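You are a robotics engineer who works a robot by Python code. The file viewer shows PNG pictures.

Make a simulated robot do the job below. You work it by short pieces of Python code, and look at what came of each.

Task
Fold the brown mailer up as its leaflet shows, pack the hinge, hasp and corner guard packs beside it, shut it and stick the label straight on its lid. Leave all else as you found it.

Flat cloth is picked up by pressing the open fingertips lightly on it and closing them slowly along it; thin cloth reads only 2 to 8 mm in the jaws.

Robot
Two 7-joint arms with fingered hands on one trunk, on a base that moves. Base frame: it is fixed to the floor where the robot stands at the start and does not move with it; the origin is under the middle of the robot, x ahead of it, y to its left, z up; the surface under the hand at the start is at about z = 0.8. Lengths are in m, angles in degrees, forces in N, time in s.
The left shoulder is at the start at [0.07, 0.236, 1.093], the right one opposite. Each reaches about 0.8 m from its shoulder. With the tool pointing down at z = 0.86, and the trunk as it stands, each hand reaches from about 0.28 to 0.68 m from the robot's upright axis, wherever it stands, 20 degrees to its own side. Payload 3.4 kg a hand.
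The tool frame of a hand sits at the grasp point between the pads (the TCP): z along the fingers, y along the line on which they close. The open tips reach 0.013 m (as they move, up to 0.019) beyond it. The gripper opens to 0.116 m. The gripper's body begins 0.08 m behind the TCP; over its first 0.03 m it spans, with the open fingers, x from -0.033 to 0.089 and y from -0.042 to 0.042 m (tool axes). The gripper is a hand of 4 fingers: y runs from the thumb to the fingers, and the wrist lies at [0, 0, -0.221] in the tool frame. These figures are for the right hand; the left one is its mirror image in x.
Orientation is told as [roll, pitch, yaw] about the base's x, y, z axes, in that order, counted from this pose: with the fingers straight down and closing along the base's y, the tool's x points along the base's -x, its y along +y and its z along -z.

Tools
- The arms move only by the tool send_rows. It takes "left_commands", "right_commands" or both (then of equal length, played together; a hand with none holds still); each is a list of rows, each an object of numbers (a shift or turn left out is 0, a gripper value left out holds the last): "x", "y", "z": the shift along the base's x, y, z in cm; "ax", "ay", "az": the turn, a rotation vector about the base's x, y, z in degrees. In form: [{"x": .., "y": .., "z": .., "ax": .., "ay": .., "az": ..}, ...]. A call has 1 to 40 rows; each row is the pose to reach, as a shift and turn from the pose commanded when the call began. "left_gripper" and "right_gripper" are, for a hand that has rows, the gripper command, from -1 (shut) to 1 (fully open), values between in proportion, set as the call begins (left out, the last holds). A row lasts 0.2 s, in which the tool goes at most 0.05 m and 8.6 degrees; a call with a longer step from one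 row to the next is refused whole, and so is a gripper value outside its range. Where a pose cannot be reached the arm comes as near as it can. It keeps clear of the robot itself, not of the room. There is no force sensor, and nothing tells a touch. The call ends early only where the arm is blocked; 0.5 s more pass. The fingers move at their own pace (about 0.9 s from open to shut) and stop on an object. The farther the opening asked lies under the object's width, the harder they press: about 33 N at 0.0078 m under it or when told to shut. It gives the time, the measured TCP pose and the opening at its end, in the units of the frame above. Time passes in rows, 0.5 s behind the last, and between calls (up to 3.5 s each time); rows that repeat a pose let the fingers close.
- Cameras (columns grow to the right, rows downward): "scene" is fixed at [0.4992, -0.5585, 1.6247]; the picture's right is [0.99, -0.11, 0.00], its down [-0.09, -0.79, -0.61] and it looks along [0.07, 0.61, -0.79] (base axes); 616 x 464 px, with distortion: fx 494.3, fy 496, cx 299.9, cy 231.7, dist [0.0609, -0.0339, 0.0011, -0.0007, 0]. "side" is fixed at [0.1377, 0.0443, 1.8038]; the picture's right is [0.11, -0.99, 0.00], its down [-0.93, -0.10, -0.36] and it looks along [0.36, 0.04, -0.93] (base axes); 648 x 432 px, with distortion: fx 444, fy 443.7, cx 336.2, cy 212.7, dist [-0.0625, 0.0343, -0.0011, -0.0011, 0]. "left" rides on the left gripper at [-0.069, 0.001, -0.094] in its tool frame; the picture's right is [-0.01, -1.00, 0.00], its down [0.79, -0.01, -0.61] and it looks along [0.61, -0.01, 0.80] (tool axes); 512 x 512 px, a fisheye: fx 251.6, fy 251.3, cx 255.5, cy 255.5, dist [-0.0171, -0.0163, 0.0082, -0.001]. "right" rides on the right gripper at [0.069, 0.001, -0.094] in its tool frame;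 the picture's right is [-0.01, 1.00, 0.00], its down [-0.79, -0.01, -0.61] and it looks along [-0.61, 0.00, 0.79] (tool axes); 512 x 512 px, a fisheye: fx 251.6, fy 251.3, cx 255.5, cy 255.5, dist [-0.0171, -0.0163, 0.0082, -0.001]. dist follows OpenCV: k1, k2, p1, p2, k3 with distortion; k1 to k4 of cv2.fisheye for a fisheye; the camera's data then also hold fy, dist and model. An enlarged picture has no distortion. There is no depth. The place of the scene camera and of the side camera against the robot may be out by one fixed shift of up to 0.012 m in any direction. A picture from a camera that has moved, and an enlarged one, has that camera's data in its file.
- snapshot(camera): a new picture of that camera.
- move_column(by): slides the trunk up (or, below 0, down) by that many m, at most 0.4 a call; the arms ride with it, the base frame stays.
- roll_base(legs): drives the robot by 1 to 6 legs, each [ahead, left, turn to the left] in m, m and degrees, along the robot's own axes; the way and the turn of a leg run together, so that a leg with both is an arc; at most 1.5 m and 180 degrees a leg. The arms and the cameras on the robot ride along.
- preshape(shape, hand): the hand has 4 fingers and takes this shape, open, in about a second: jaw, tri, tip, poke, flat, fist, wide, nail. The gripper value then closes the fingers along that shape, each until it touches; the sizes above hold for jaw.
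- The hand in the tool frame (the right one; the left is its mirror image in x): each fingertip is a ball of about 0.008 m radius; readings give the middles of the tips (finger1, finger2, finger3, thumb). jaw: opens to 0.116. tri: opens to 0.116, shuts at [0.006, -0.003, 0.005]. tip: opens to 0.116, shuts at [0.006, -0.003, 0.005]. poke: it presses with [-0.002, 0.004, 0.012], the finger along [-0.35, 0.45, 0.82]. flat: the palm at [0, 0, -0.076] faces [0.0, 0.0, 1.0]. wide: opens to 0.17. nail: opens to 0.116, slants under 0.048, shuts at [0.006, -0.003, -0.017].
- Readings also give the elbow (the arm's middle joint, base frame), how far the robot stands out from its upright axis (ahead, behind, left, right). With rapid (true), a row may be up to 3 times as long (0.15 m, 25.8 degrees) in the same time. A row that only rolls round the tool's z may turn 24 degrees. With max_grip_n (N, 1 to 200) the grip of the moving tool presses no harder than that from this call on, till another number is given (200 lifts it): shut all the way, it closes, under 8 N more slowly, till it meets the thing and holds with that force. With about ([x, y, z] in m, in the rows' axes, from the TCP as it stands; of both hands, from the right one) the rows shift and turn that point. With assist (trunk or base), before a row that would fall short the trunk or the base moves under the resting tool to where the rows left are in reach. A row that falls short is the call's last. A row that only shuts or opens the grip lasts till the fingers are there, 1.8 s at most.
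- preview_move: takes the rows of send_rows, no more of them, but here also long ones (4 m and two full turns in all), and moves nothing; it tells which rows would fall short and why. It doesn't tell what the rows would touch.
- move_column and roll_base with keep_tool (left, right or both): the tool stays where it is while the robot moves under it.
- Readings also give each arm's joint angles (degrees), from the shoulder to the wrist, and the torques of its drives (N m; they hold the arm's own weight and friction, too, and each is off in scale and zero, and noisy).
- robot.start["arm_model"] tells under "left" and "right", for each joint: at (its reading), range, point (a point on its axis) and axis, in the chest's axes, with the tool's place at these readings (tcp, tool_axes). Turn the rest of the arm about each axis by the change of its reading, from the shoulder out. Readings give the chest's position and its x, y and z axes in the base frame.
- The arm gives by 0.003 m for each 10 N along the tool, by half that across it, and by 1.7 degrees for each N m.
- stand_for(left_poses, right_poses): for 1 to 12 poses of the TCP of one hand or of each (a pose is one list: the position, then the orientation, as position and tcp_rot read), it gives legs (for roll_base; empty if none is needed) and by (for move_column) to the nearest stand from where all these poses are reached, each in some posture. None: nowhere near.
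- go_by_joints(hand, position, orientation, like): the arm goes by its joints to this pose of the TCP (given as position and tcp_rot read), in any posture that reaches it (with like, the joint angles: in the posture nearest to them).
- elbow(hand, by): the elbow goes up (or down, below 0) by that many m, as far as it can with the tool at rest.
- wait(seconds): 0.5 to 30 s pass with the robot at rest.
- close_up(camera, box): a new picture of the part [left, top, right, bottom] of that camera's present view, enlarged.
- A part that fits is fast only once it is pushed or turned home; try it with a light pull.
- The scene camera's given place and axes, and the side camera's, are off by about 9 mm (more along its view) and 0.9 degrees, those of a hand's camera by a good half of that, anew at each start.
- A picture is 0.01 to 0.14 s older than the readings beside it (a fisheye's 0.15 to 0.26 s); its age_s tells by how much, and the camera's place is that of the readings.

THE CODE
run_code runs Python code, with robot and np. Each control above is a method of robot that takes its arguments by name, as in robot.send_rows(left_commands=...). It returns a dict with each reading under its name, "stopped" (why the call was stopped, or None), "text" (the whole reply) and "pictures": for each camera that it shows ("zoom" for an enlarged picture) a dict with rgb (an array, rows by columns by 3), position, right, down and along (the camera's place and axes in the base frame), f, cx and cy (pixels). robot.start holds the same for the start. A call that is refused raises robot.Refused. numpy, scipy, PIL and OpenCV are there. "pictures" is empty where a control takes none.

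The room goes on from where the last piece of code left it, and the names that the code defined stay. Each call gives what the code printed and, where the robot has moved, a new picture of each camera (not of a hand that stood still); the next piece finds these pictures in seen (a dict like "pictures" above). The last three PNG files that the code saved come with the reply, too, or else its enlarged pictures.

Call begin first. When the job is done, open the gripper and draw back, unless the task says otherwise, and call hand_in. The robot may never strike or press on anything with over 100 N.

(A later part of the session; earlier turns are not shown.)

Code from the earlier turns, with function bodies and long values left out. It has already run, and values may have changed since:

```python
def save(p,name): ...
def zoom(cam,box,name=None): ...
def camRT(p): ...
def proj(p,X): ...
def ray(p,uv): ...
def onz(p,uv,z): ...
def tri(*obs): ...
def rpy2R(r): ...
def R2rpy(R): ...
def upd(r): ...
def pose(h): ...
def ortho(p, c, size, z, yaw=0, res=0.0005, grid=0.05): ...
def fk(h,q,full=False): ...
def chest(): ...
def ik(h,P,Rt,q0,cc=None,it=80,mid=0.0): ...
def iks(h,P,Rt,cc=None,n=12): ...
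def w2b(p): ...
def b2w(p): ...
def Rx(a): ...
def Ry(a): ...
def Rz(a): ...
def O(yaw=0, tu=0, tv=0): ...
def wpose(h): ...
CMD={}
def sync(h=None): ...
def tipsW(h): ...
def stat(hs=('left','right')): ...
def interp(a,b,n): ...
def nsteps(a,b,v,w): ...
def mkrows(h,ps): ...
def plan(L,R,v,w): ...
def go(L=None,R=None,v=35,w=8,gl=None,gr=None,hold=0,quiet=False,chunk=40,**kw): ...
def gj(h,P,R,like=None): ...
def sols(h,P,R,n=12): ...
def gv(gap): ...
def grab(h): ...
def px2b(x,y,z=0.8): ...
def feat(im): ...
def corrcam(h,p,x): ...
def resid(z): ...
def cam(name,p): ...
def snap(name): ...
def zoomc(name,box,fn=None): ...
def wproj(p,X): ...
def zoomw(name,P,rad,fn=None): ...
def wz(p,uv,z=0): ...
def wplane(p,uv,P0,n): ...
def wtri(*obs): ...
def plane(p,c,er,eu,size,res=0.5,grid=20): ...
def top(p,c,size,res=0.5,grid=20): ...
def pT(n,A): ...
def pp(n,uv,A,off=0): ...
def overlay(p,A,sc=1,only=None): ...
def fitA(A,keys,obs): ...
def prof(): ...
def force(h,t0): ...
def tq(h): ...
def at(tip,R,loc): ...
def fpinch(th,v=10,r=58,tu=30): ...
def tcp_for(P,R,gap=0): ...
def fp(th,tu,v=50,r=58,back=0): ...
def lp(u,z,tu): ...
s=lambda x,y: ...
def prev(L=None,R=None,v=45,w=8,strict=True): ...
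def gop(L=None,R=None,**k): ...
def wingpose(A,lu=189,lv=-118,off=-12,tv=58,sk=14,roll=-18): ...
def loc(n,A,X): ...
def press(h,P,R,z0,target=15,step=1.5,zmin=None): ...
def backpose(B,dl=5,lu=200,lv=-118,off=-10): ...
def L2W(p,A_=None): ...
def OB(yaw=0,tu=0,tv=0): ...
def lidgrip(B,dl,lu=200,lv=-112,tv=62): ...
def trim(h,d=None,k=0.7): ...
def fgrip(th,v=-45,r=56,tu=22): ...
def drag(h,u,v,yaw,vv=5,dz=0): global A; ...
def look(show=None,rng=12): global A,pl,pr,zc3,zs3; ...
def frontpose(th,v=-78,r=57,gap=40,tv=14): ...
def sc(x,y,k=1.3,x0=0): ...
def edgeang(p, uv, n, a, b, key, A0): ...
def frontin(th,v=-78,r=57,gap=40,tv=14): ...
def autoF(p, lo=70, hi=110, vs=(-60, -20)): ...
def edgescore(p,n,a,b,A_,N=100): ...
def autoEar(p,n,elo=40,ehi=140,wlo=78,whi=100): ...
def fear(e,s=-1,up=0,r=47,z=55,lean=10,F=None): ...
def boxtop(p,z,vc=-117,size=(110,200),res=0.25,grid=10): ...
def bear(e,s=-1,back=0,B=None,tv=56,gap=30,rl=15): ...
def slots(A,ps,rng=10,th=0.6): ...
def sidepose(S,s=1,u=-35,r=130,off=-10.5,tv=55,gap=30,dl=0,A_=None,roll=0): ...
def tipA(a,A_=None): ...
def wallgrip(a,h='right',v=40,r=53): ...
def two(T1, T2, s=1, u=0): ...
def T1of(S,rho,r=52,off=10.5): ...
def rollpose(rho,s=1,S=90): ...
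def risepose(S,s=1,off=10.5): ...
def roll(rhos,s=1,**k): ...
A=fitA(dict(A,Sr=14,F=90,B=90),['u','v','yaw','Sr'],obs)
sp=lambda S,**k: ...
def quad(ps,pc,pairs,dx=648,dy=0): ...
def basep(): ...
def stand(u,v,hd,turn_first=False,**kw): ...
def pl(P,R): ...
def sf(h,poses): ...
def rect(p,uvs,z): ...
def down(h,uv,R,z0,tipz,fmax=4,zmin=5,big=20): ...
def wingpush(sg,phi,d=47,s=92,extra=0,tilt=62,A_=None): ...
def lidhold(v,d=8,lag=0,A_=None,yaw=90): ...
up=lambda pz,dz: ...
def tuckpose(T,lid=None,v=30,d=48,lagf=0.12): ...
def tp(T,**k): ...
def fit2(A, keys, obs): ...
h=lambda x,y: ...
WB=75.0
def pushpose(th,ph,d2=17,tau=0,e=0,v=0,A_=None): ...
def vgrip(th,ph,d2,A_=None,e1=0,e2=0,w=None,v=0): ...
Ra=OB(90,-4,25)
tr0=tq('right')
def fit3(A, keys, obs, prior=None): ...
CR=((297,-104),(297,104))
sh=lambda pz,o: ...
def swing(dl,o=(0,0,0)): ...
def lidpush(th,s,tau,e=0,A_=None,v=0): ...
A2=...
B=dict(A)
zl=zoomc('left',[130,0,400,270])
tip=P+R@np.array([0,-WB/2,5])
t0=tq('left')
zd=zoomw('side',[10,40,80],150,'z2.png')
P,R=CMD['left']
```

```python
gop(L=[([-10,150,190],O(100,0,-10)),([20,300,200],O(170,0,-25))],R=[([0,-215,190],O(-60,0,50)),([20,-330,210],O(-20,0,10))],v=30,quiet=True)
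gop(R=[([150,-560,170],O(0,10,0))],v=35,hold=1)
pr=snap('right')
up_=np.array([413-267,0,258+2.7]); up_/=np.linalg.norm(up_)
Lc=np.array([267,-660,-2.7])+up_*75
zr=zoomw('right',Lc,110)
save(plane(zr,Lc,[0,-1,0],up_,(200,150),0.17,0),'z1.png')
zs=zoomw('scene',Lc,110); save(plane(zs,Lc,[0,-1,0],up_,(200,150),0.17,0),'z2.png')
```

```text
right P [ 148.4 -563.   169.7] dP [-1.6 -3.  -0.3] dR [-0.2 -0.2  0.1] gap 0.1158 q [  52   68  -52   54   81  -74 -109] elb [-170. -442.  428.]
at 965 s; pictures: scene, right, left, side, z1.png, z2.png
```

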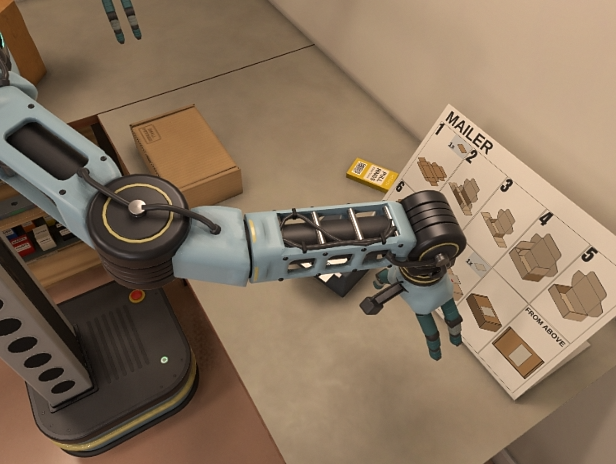

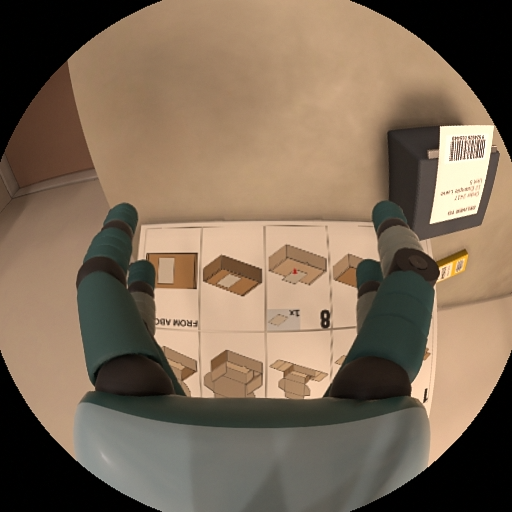

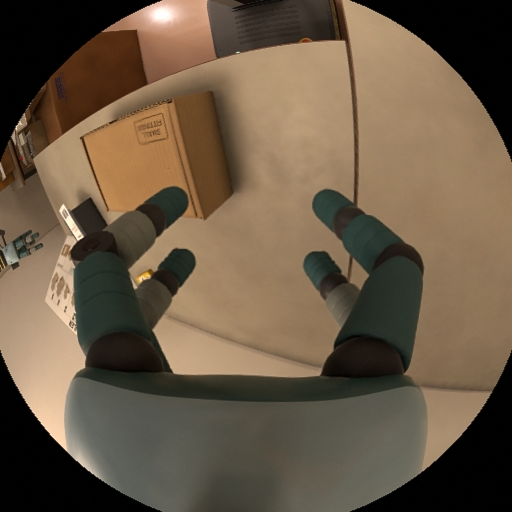

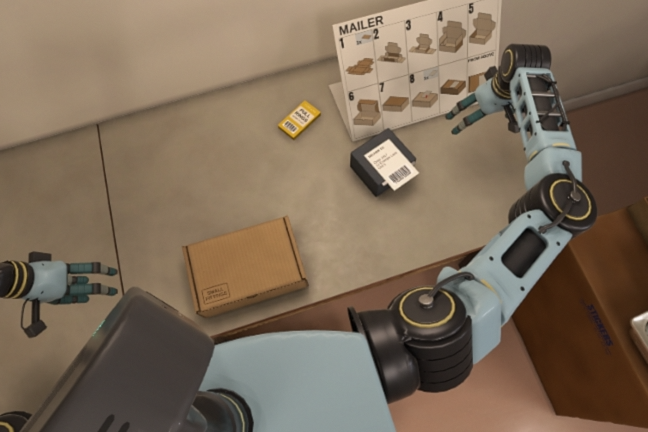

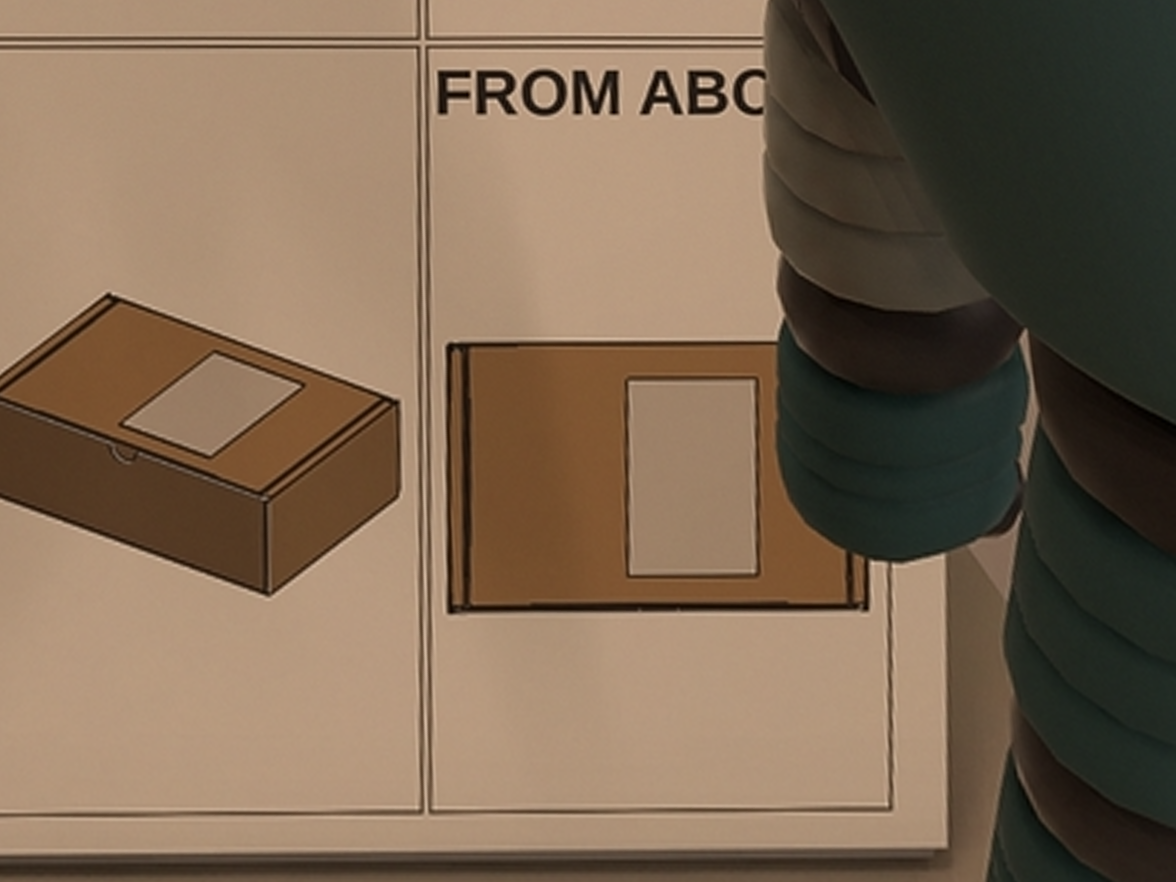

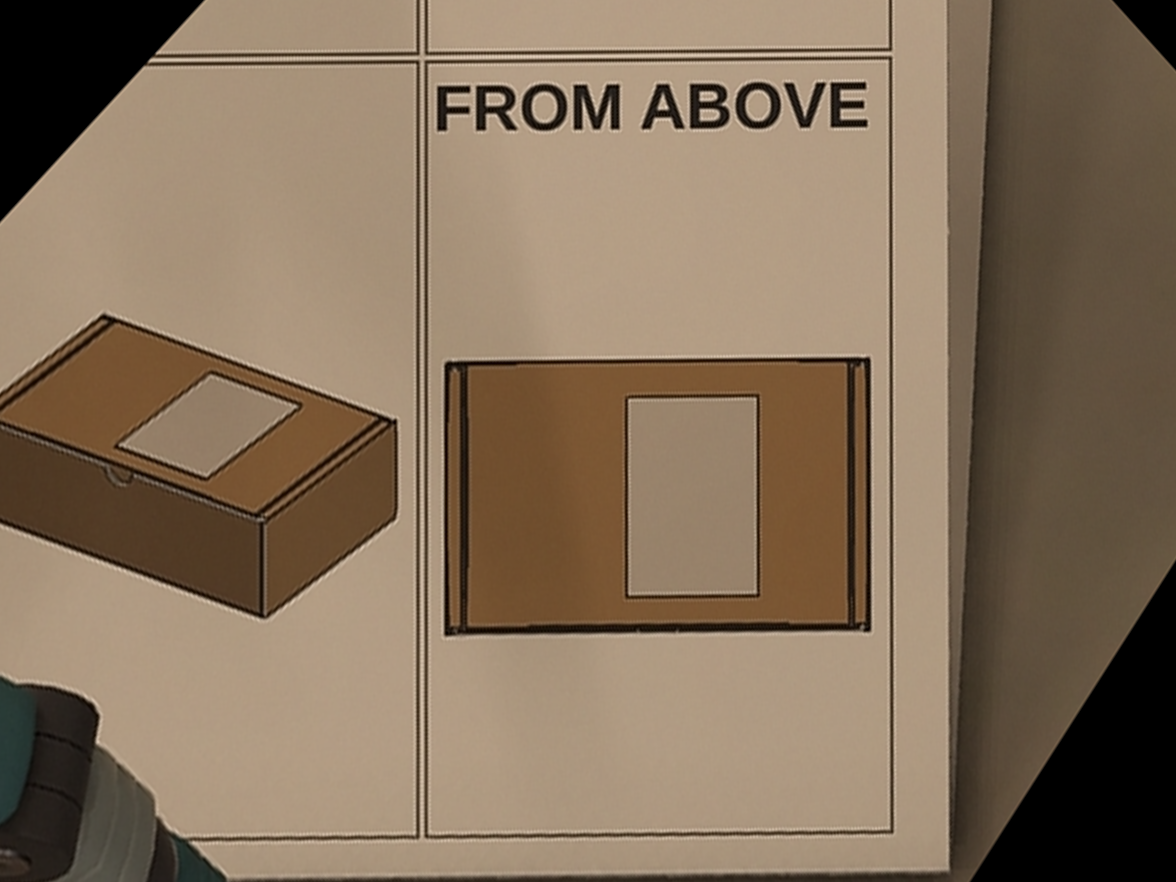

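```python
pd=snap('side')
for uv in [(495,283),(570,430)]: print('carton foot',wz(pd,uv,-800).round())
gop(R=[([110,-370,170],O(18,0,0))],v=35,hold=1)
zr=zoomw('right',[140,-355,70],105,'z1.png'); zr1=zr
zs=zoomw('side',[140,-355,70],95,'z2.png')
```

```text
carton foot [-125. -822. -800.]
carton foot [-727. -851. -800.]
right P [ 109.6 -367.8  170.8] dP [-0.4  2.2  0.8] dR [-0.3 -0.1  0.1] gap 0.1158 q [ 48  71 -57  96  76 -84 -88] elb [-185. -447.  431.]
at 967 s; pictures: scene, right, side, z1.png, z2.png
```

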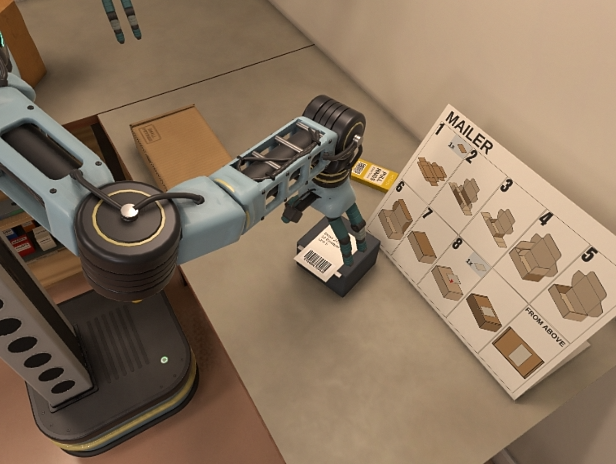

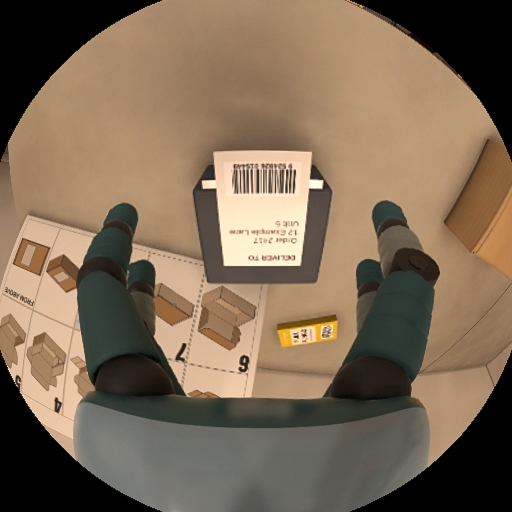

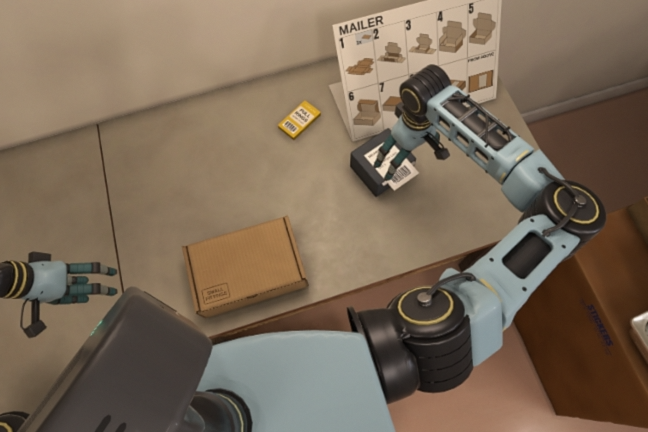

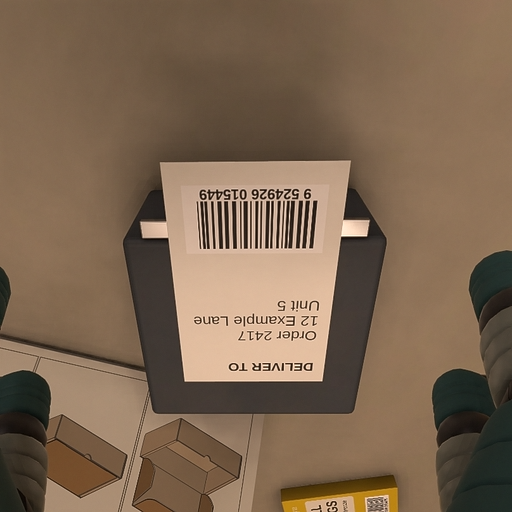

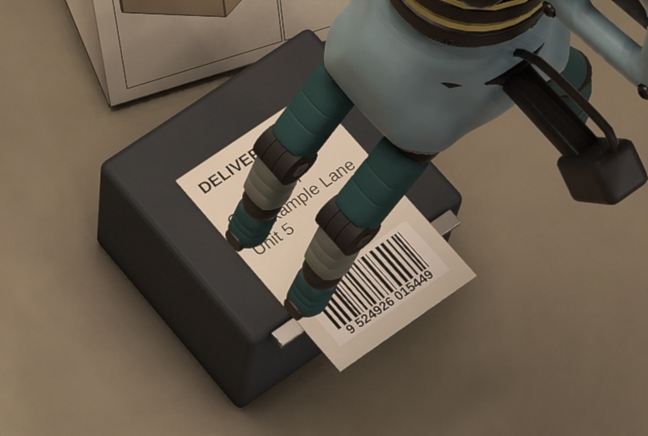

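```python
for a,b in [((160,162),(477,276)),((350,160),(341,372)),((323,381),(176,180)),((369,220),(280,347)),((140,221),(459,223))]:
    print(wtri((zr1,a),(zs,b)))
c,a,C=rect(zr1,[(160,162),(350,160),(323,381),(184,381)],69.3); print(C.round(1))
ld=np.degrees(np.arctan2(*( (C[2]+C[3]-C[0]-C[1])[[1,0]] ))); E=(C[0]+C[1])/2; dl=np.array([np.cos(np.radians(ld)),np.sin(np.radians(ld)),0]); print(ld,E)
print('bar dist',[(wz(zr1,uv,68)-E)@dl for uv in [(369,220),(140,221),(367,236),(143,237)]])
for tu in (70,80,90):
    Rl=Rz(ld)@O(90,tu); Pg=at(E+13*dl,Rl,[0,0,5])[0]
    print(tu,prev(R=[([20,-400,170],O(50,30)),(Pg-60*dl+[0,0,30],Rl),(Pg-50*dl,Rl),(Pg,Rl)],strict=False))
```

```text
(array([  97.3, -409.1,   65.7]), [0.7, 0.7])
(array([  72.1, -335.7,   69.8]), [0.7, 0.7])
(array([ 179.1, -300.2,   74. ]), [1.0, 1.0])
(array([  92.4, -316. ,   67.5]), [0.9, 0.9])
(array([ 125.2, -412.7,   63. ]), [1.0, 1.0])
z 69.3 c [ 140.3 -353.6   69.3] L 77.7 W 116.6 dir 107.9 18.3
[[  96.9 -408.5   69.3]
 [  72.9 -335.3   69.3]
 [ 183.8 -298.    69.3]
 [ 207.6 -372.7   69.3]]
18.256307855015937 [  84.9315 -371.8879   69.3   ]
bar dist [np.float64(25.38138848450645), np.float64(24.678469012780283), np.float64(32.722100861883476), np.float64(32.05305180521799)]
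70 True
80 True
90 True
at 967 s; pictures: scene, side
```

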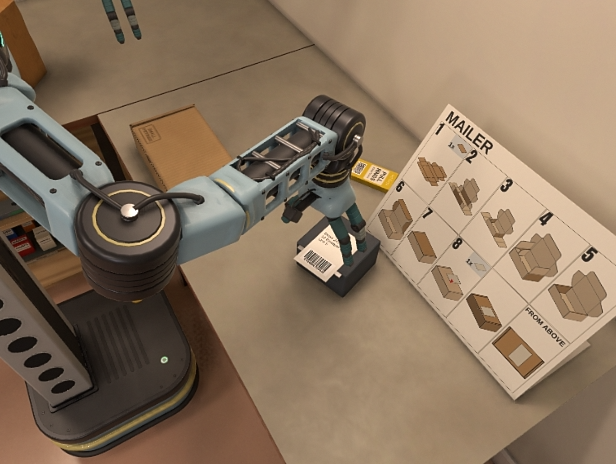

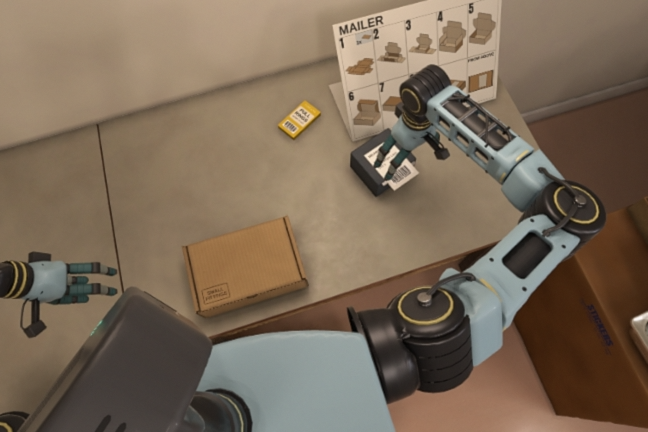

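```python
Rl=Rz(ld)@O(90,86); Pg=at(E+12*dl,Rl,[0,0,5])[0]
gop(R=[([20,-400,170],O(50,30)),(Pg-60*dl+[0,0,30],Rl),(Pg-42*dl,Rl)],gr=gv(32),v=25,hold=2); print(tipsW('right').round(1))
zr=zoomc('right',[156,110,356,310],'z1.png')
zs=zoomw('scene',[95,-370,65],70,'z2.png')
```

```text
right P [  50.6 -380.7   72.8] dP [-1.1  2.2  3.2] dR [0.1 0.  0.1] gap 0.0321 q [  46   67 -131   76  -94  -79   -1] elb [-204. -442.  393.]
[[  59.6 -397.    48.3]
 [  47.5 -361.5   49.1]
 [  51.1 -360.9   96.1]
 [  62.3 -395.5   96.7]]
at 972 s; pictures: scene, right, side, z1.png, z2.png
```

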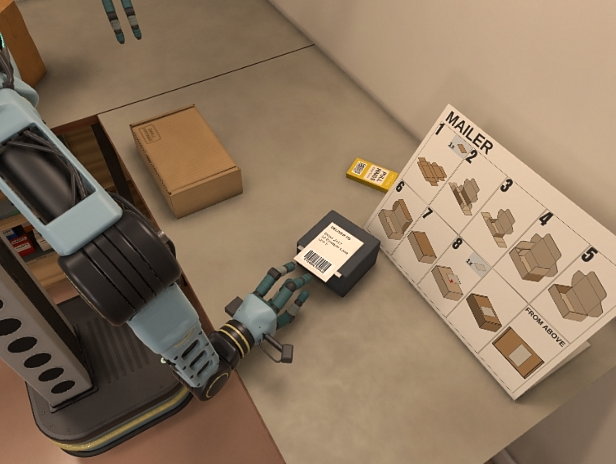

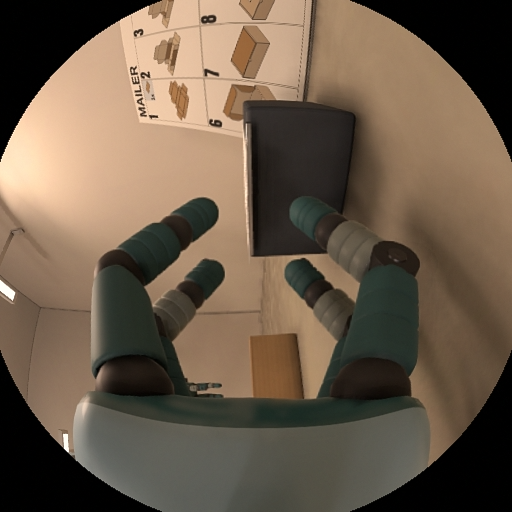

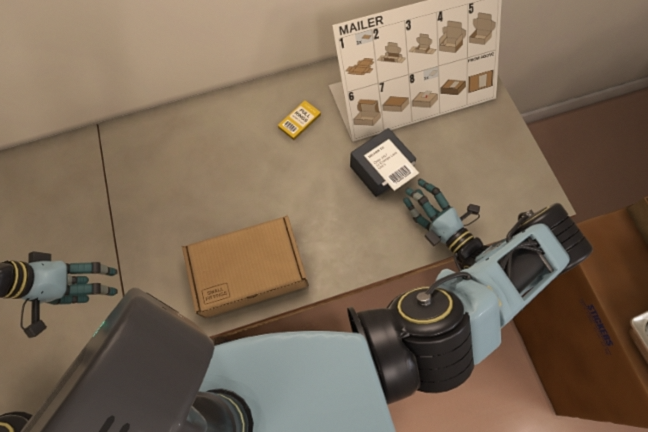

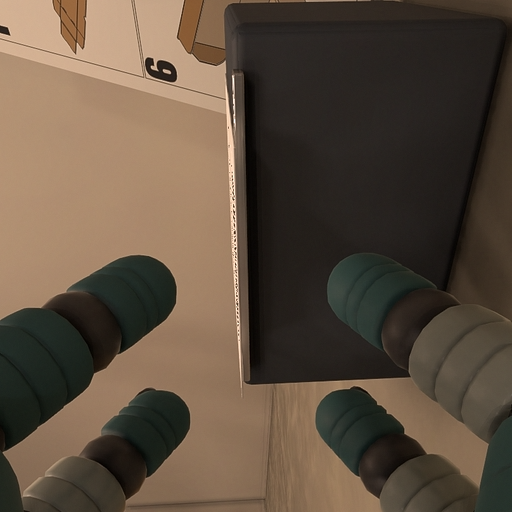

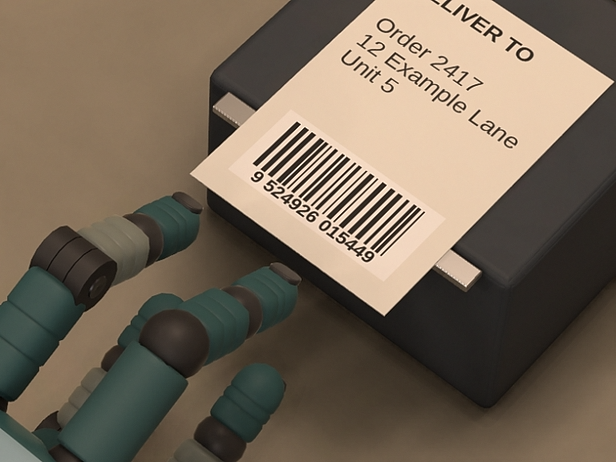

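```python
print(b2w(zr['position']).round(1))
print(wtri((zr,(241,396)),(zs,(191,174))), wtri((zr1,(350,160)),(zs,(191,174))), wtri((zr1,(350,160)),(zr,(241,396))))
print(wtri((zr1,(160,162)),(zs,(385,316))))
print('bar',wtri((zr,(233,73)),(zs,(462,281))),wtri((zr1,(140,221)),(zr,(233,73))))
print(wproj(zr,C).round())
print('foot',wtri((zr,(504,20)),(zs,(487,407))))
```

```text
[ -14.2 -478.9   80. ]
(array([  72.2, -340.1,   76.5]), [1.0, 1.0]) (array([  73.1, -335.9,   70.7]), [0.4, 0.4]) (array([  73. , -338.1,   76.4]), [1.4, 1.4])
(array([  96.7, -408.4,   70.3]), [0.0, 0.0])
bar (array([ 121.1, -412.9,   75.2]), [0.6, 0.6]) (array([ 121.9, -412.3,   74.7]), [0.9, 0.9])
[[263. 149.]
 [264. 404.]
 [244. 253.]
 [239.  71.]]
foot (array([ 130.7, -420.6,    5.8]), [0.3, 0.3])
at 972 s; pictures: none, as the robot has not moved
```

```python
Pc=Pg+np.array([0.5,-1.5,3.5])
gop(R=[(Pc-30*dl,Rl),(Pc-6*dl,Rl)],v=8,hold=2); print(tipsW('right').round(1), ((tipsW('right')-E)@dl).round(1))
zr=zoomc('right',[156,110,356,310],'z1.png')
zs=zoomw('scene',[95,-370,65],70,'z2.png'); zd=zoomw('side',[95,-370,65],70,'z3.png')
```

```text
right P [  85.5 -374.    74.5] dP [-0.9 -1.   1.4] dR [0.1 0.  0. ] gap 0.0321 q [  43   67 -121   75  -97  -72    0] elb [-200. -438.  387.]
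[[  94.5 -390.4   50. ]
 [  82.5 -354.9   50.8]
 [  86.1 -354.2   97.8]
 [  97.3 -388.8   98.4]] [3.3 3.  6.6 6.4]
at 973 s; pictures: scene, right, side, z1.png, z2.png, z3.png
```

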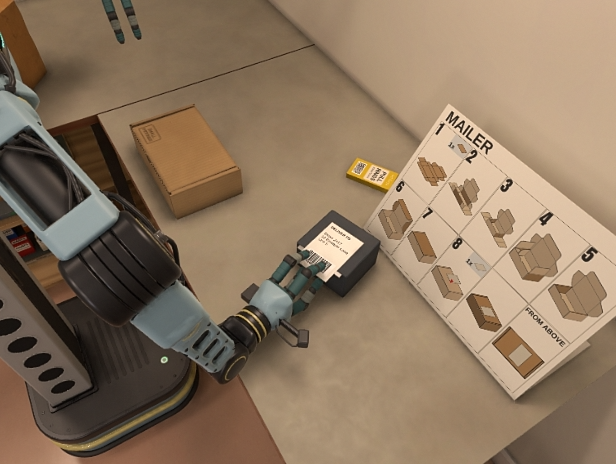

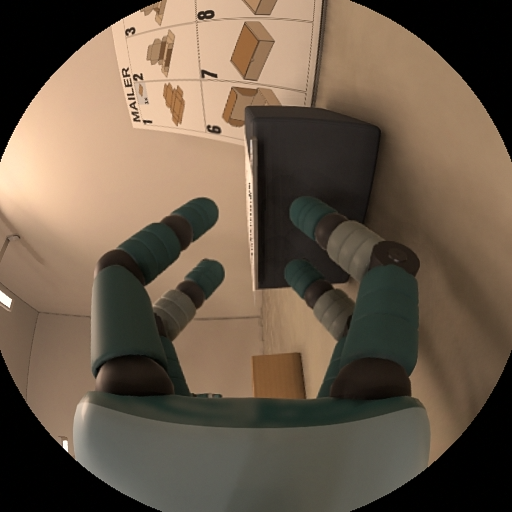

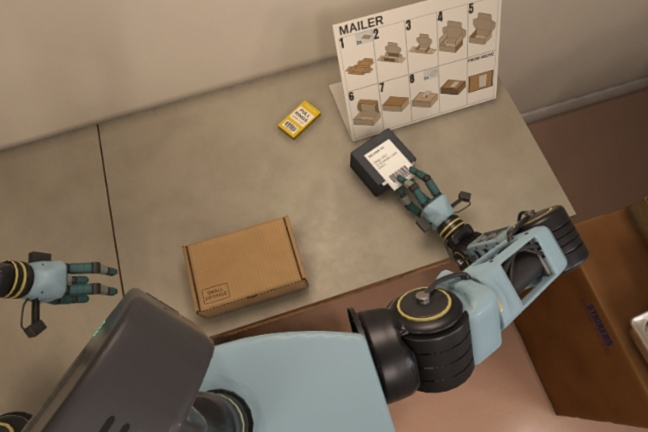

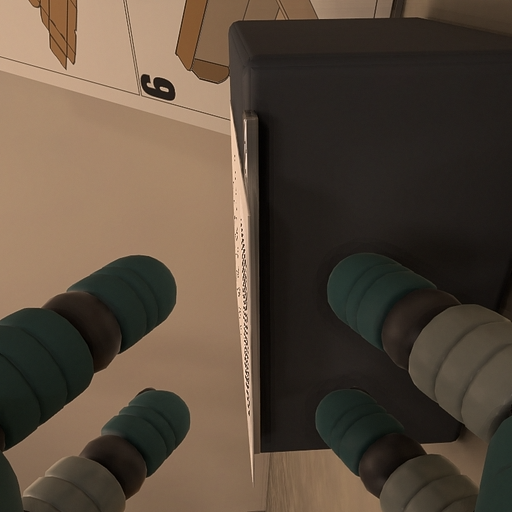

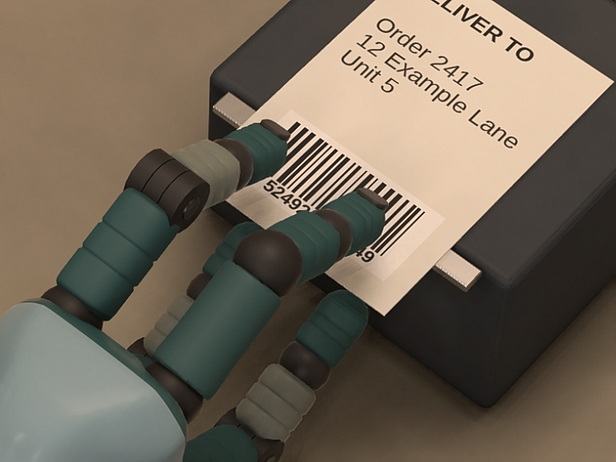

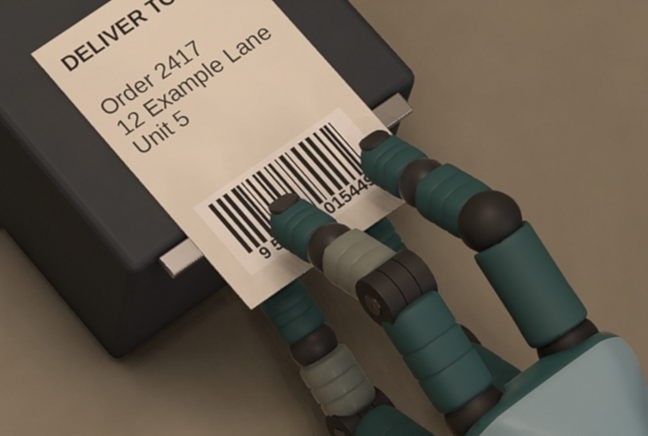

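```python
print(wtri((zs,(276,131)),(zd,(285,203))), wtri((zs,(371,196)),(zd,(374,140))))
print(wtri((zs,(385,316)),(zr,(255,230))))
go(R=(Pc+1*dl,Rl),v=4,hold=1,quiet=True)
go(gr=gv(12),hold=2,quiet=True)
go(gr=-1,hold=6,max_grip_n=12); print(tipsW('right').round(1), ((tipsW('right')-E)@dl).round(1))
zr=zoomc('right',[156,110,356,310],'z1.png')
zs=zoomw('scene',[110,-370,65],80,'z2.png'); zd=zoomw('side',[120,-360,65],90,'z3.png')
```

```text
(array([  92.9, -351.4,   96.8]), [0.8, 0.8]) (array([ 104.2, -385.6,   97.5]), [0.9, 0.9])
(array([  93.7, -409.7,   75.7]), [1.7, 1.7])
right P [  94.5 -370.9   74.4] dP [1.4 0.  1.3] dR [ 0.1 -0.1  0. ] gap 0.0 q [  44   66 -121   74  -97  -71    0] elb [-198. -435.  383.]
[[ 103.6 -387.4   70.3]
 [  91.3 -352.8   68.5]
 [  92.9 -351.4   81.9]
 [ 104.9 -387.6   80.8]] [12.8 12.1 14.  14. ]
at 977 s; pictures: scene, right, side, z1.png, z2.png, z3.png
```

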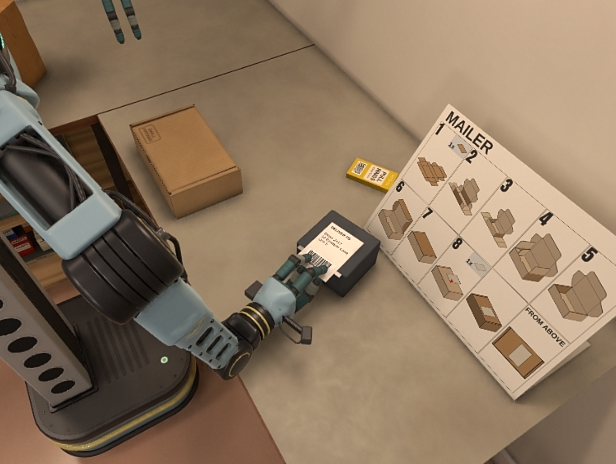

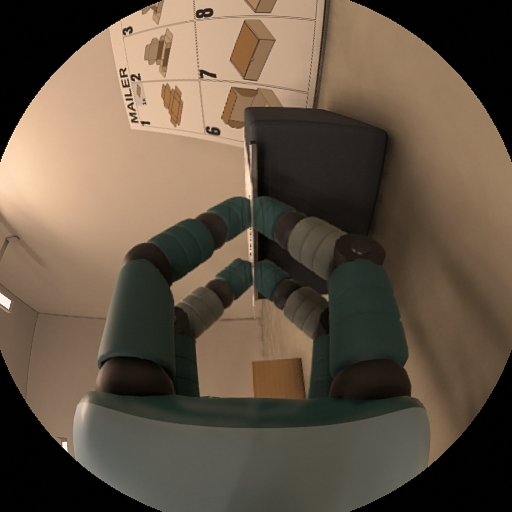

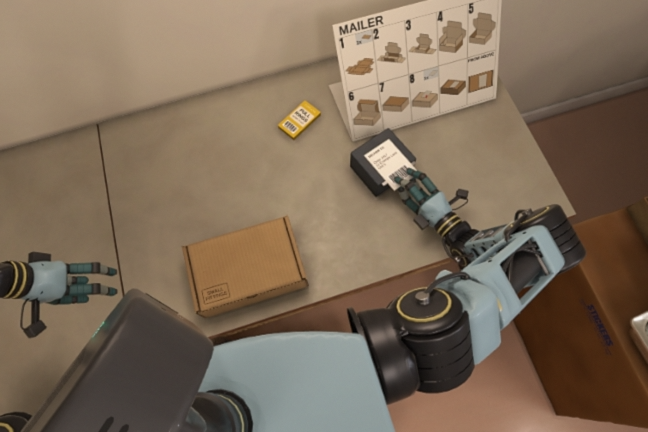

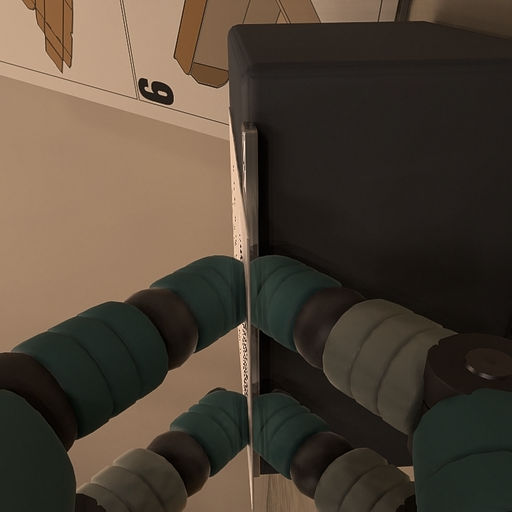

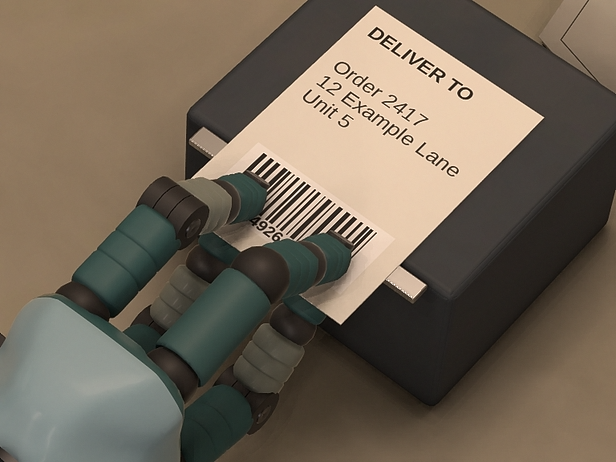

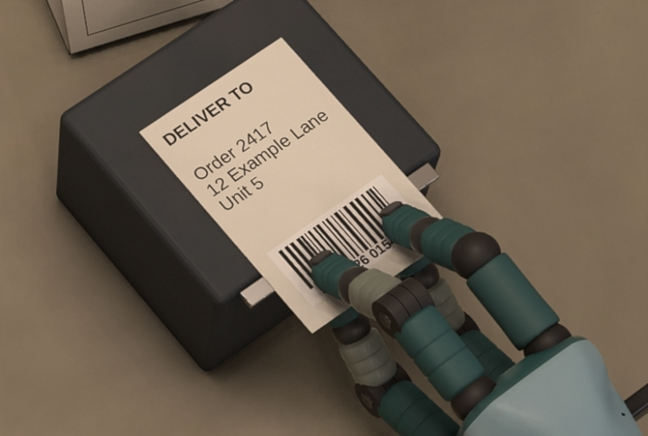

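```python
t0=tq('right'); Pq=Pc+1*dl
for d in (3,6,10,15):
    go(R=(Pq-d*dl+np.array([0,0,0.2*d]),Rl),v=3,hold=1,quiet=True); print(d,force('right',t0).round(1),(wpose('right')[0]-CMD['right'][0]).round(1))
zr=zoomc('right',[156,110,356,310],'z1.png')
zs=zoomw('scene',[110,-370,65],80,'z2.png'); zd=zoomw('side',[120,-360,65],90,'z3.png')
```

```text
3 [ 7.   0.7 -3.7] [4.1 0.9 0.9]
6 [ 0.8  0.  -4.6] [ 0.5 -1.8  1.9]
10 [ 0.5 -0.2 -3.5] [-1.2  0.8  0.9]
15 [ 1.   0.3 -4.3] [-1.5  0.2 -0.4]
at 981 s; pictures: scene, right, side, z1.png, z2.png, z3.png
```

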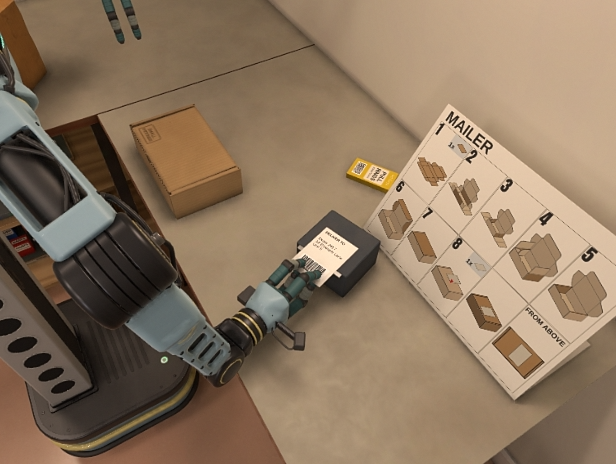

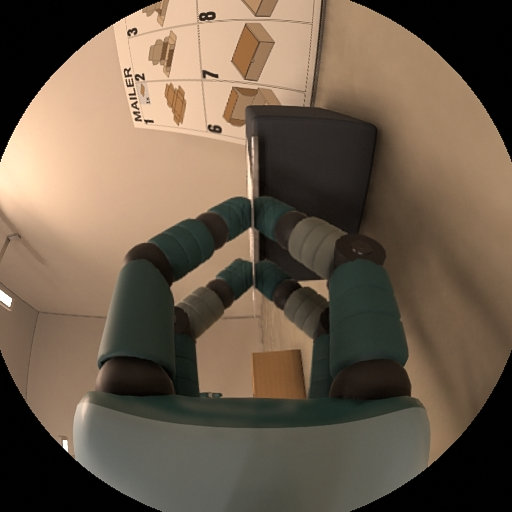

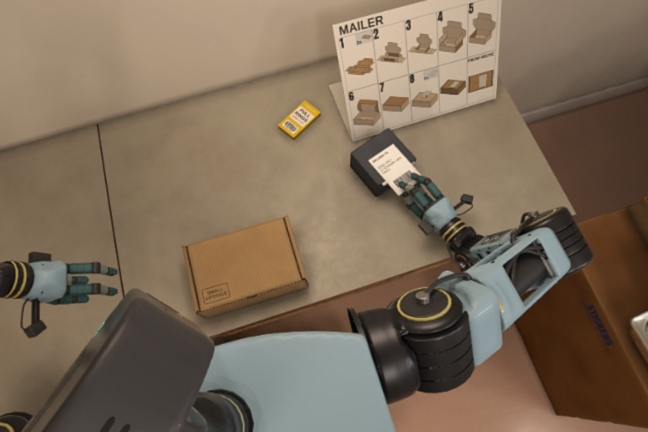

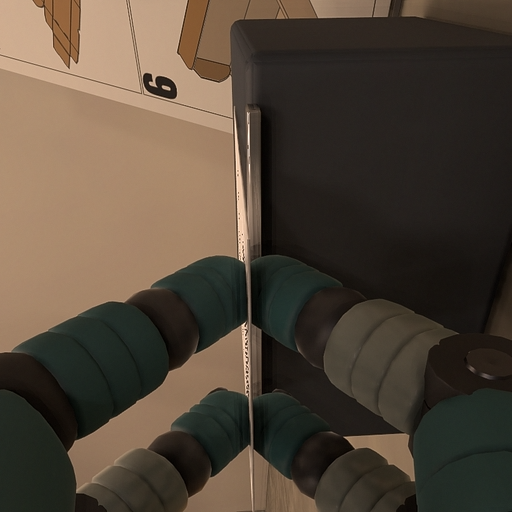

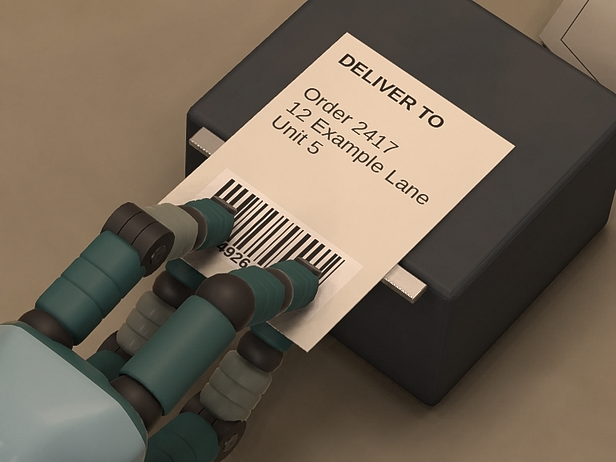

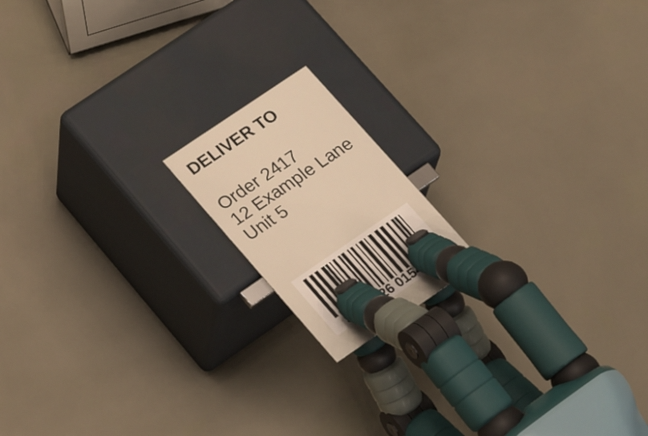

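```python
go(R=[(Pq-25*dl+np.array([0,0,20]),Rl),(Pq-50*dl+np.array([0,0,80]),Rl)],v=8,hold=2)
P=wpose('right')[0]
zr=zoomc('right',[156,90,356,290],'z1.png')
zs=zoomw('scene',P+45*dl,80,'z2.png'); zd=zoomw('side',P+45*dl,80,'z3.png')
```

```text
right P [  46.  -386.4  153.4] dP [0.4 0.1 0.3] dR [0.1 0.1 0. ] gap 0.0 q [  48   88 -119   96 -107  -66   -2] elb [-263. -468.  455.]
at 984 s; pictures: scene, right, side, z1.png, z2.png, z3.png
```

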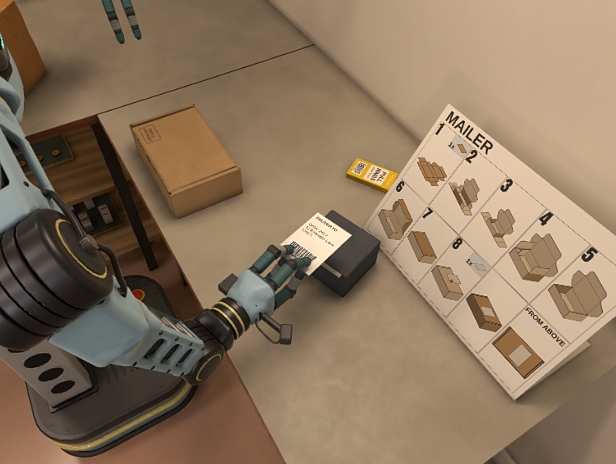

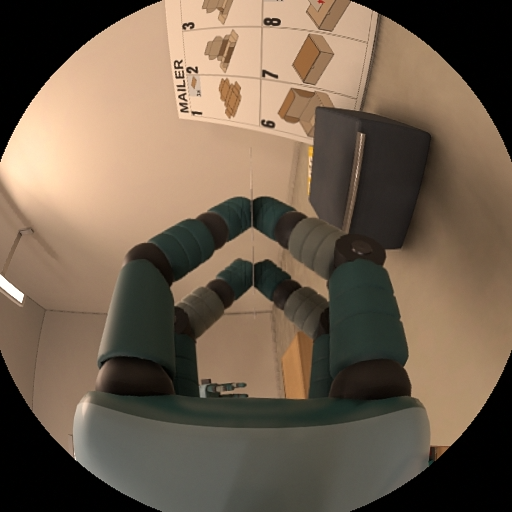

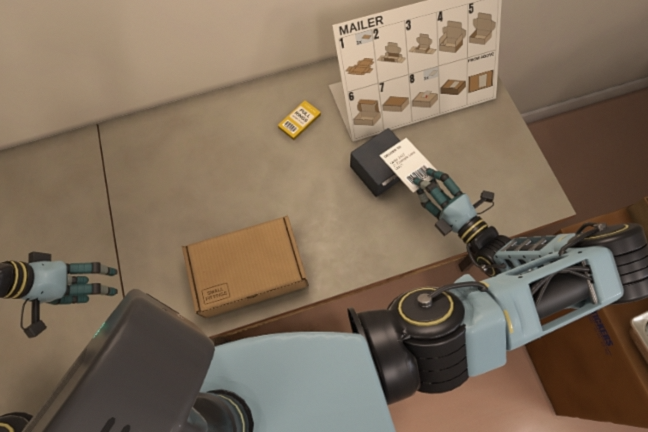

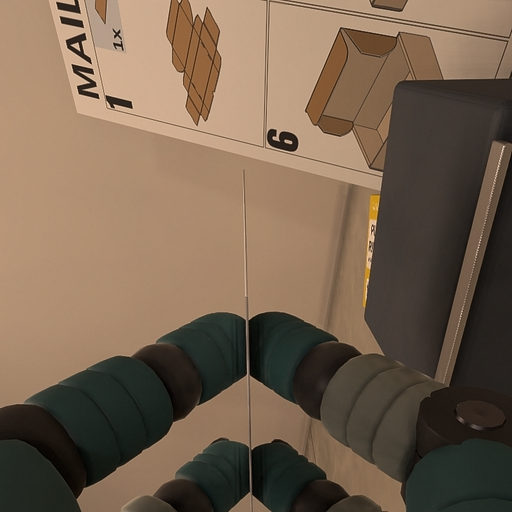

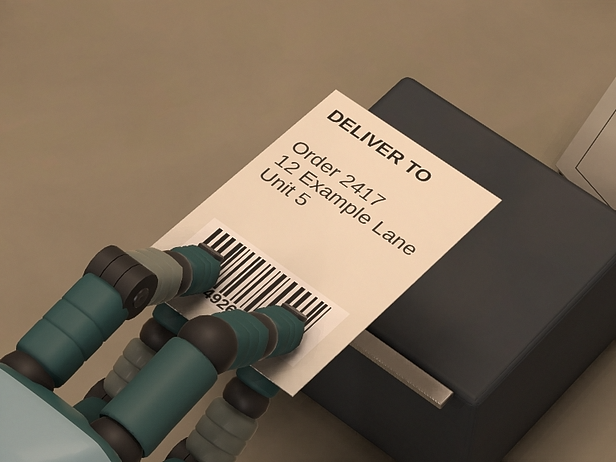

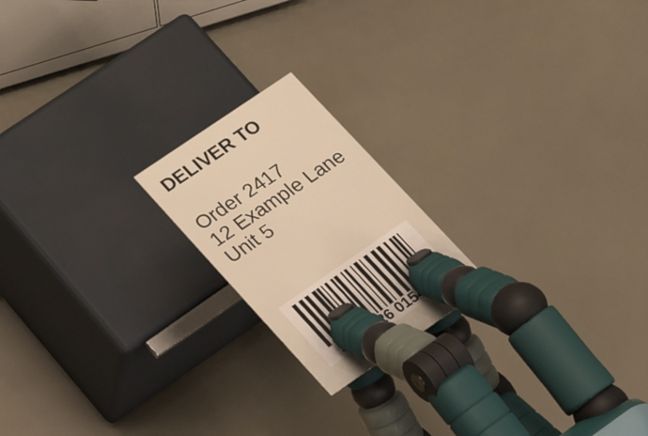

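```python
Pm,Rm=wpose('right')
for a,b in [((334,90),(134,177)),((502,200),(291,72))]:
    X,e=wtri((zs,a),(zd,b)); print(X,e,'tool',((X-Pm)@Rm).round(1))
zb1=zoomw('side',[14,40,70],150,'z1.png'); zb2=zoomw('scene',[14,40,70],150,'z2.png')
def labpose(al,h=0,du=0,dv=0,dy=0):
    R=Rz(A['yaw']+dy)@O(90,90-al); far=L2W([57+du,-20+dv,77.5+h])
    return at(far,R,[0,0,106])
A.update(u=15,v=39)
LP=labpose(17,h=25); print(LP[0].round(),(LP[0]-221*LP[1][:,2]).round())
print(prev(R=[([-10,-250,170],Rz(10)@O(90,78)),up(LP,20),LP,labpose(17),sh(labpose(17),np.array([-40,0,0]))],strict=False))
```

```text
[ 133.9 -315.7  143. ] [0.7, 0.7] tool [-39.5   2.9 106.1]
[ 157.6 -388.3  142.6] [1.0, 1.0] tool [ 36.9   3.2 105.9]
[-29.  19. 133.] [-241.   17.  198.]
True
at 984 s; pictures: scene, side, z1.png, z2.png
```

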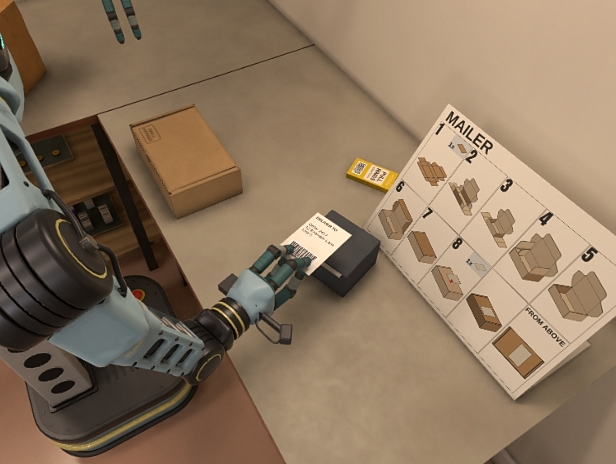

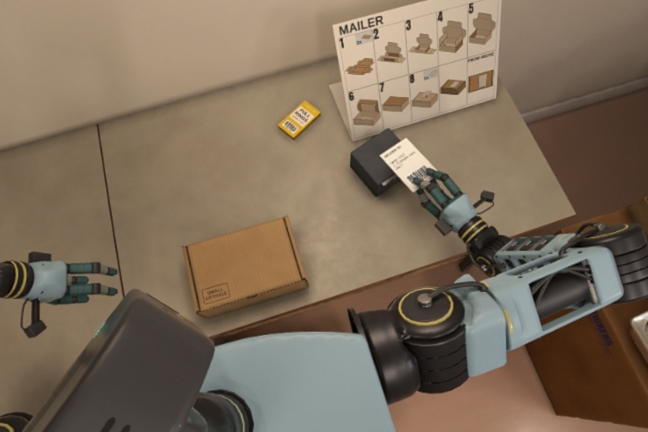

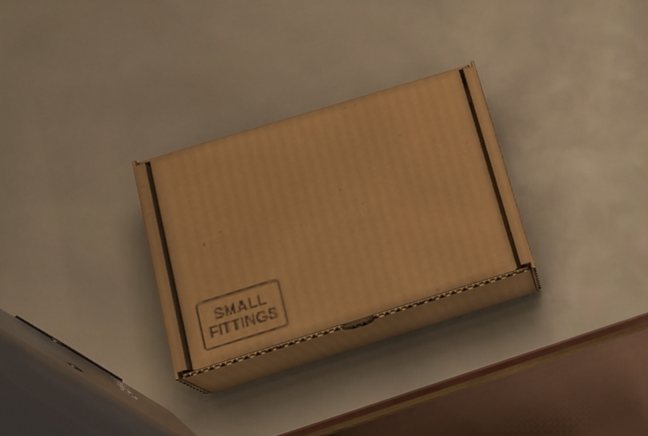

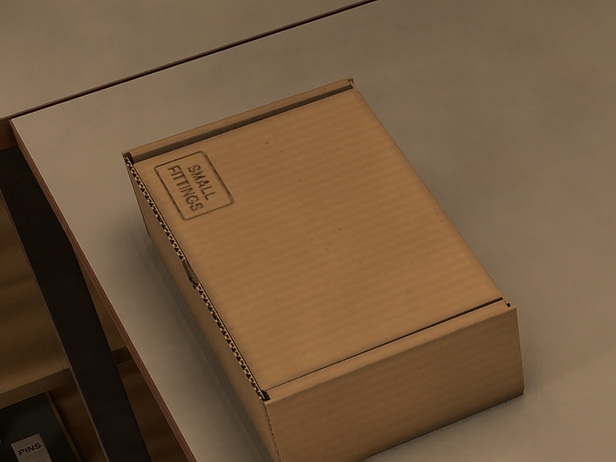

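```python
cs=[]
for a,b in [((133,162),(353,78)),((472,62),(516,307)),((531,263),(264,403)),((177,375),(122,153))]:
    X,e=wtri((zb1,a),(zb2,b)); cs.append(X); print(X,e)
cs=np.array(cs); cb=cs.mean(0); ev=(cs[0]-cs[1]+cs[3]-cs[2]); eu=(cs[0]+cs[1]-cs[2]-cs[3])
print(cb, np.degrees(np.arctan2(-ev[0],ev[1])), np.degrees(np.arctan2(eu[1],eu[0])))
for a,b in [((150,162),(352,88)),((459,69),(501,297)),((518,265),(266,390)),((191,370),(133,163))]: print('lid',wtri((zb1,a),(zb2,b)))
A.update(u=round(cb[0],1),v=round(cb[1],1),yaw=round(float(np.degrees(np.arctan2(-ev[0],ev[1]))),1),B=90,lid=90,T=90); print(A)
b=basep(); stand(b[0]-60,b[1],b[2])
def labpose(al,h=0,du=0,dv=0,dy=0):
    R=Rz(A['yaw']+dy)@O(90,90-al); far=L2W([57+du,-20+dv,77.5+h])
    return at(far,R,[-1.3,3,106])
LP=labpose(17,h=25)
gop(R=[([-20,-250,170],Rz(10)@O(90,78)),up(LP,25),LP],v=20,hold=2)
gop(L=[([120,200,220],O(120,0,-15)),([130,60,190],O(90,0,-10))],gl=-1,v=30,hold=2)
zd=zoomw('side',[14,20,90],120,'z1.png'); zl=zoomw('left',[14,20,90],130,'z2.png')
```

```text
[ 95.6 158.   72.8] [1.5, 1.5]
[ 92.6 -83.4  71.4] [1.4, 1.4]
[-61.4 -80.6  74.1] [1.0, 1.0]
[-59.1 158.   77.4] [0.4, 0.4]
[16.925 38.    73.925] -0.6326151904815429 -0.51967535913516
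lid (array([ 90.5, 146.4,  75. ]), [1.0, 1.0])
lid (array([ 88.8, -73.2,  73.5]), [0.6, 0.6])
lid (array([-58.2, -71.9,  73.5]), [0.6, 0.6])
lid (array([-56.9, 149.8,  73.6]), [0.7, 0.7])
{'u': np.float64(16.9), 'v': np.float64(38.0), 'yaw': -0.6, 'F': 90, 'B': 90, 'lid': 90, 'Wr': 93.5, 'T': 90, 'Ber': 90, 'Fer': 90, 'Bel': 90, 'Fel': 90, 'Sl': 90, 'Rl': 90, 'Il': 90, 'Sr': 90, 'Rr': 90, 'Ir': 90, 'Wl': 93.5}
base [-400.2   41.8   -1.3] time_s: 985.6 | left_position: [0.1962, 0.4838, 0.9999] | left_tcp_rot: [24.8, 4.0, -164.6] | left_finger_gap: 0.0588 | left_shape: jaw | left_fingertips: [[-0.0186, 0.03
left P [-40.5 299.3 199.9] dP [0. 0. 0.] dR [0. 0. 0.] gap 0.0588 q [ 61  90 -78 125 102 -62 -71] elb [-291.  549.  481.]
right P [ -15.  -386.1  152.7] dP [0. 0. 0.] dR [0. 0. 0.] gap 0.0 q [  48   88 -119   96 -107  -66   -2] elb [-326. -467.  455.]
right P [-27.7  16.3 138.3] dP [-0.8 -0.8  1.9] dR [-0.2  0.2  0.2] gap 0.0 q [  34   22 -106  112  -44  -99  -79] elb [-196. -276.  268.]
left P [130.4  59.2 190. ] dP [ 0.4 -0.8 -0. ] dR [-0.1  0.1 -0. ] gap 0.0 q [  76   19  -84   75   82  -80 -124] elb [-65. 334. 423.]
at 994 s; pictures: scene, right, left, side, z1.png, z2.png
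```

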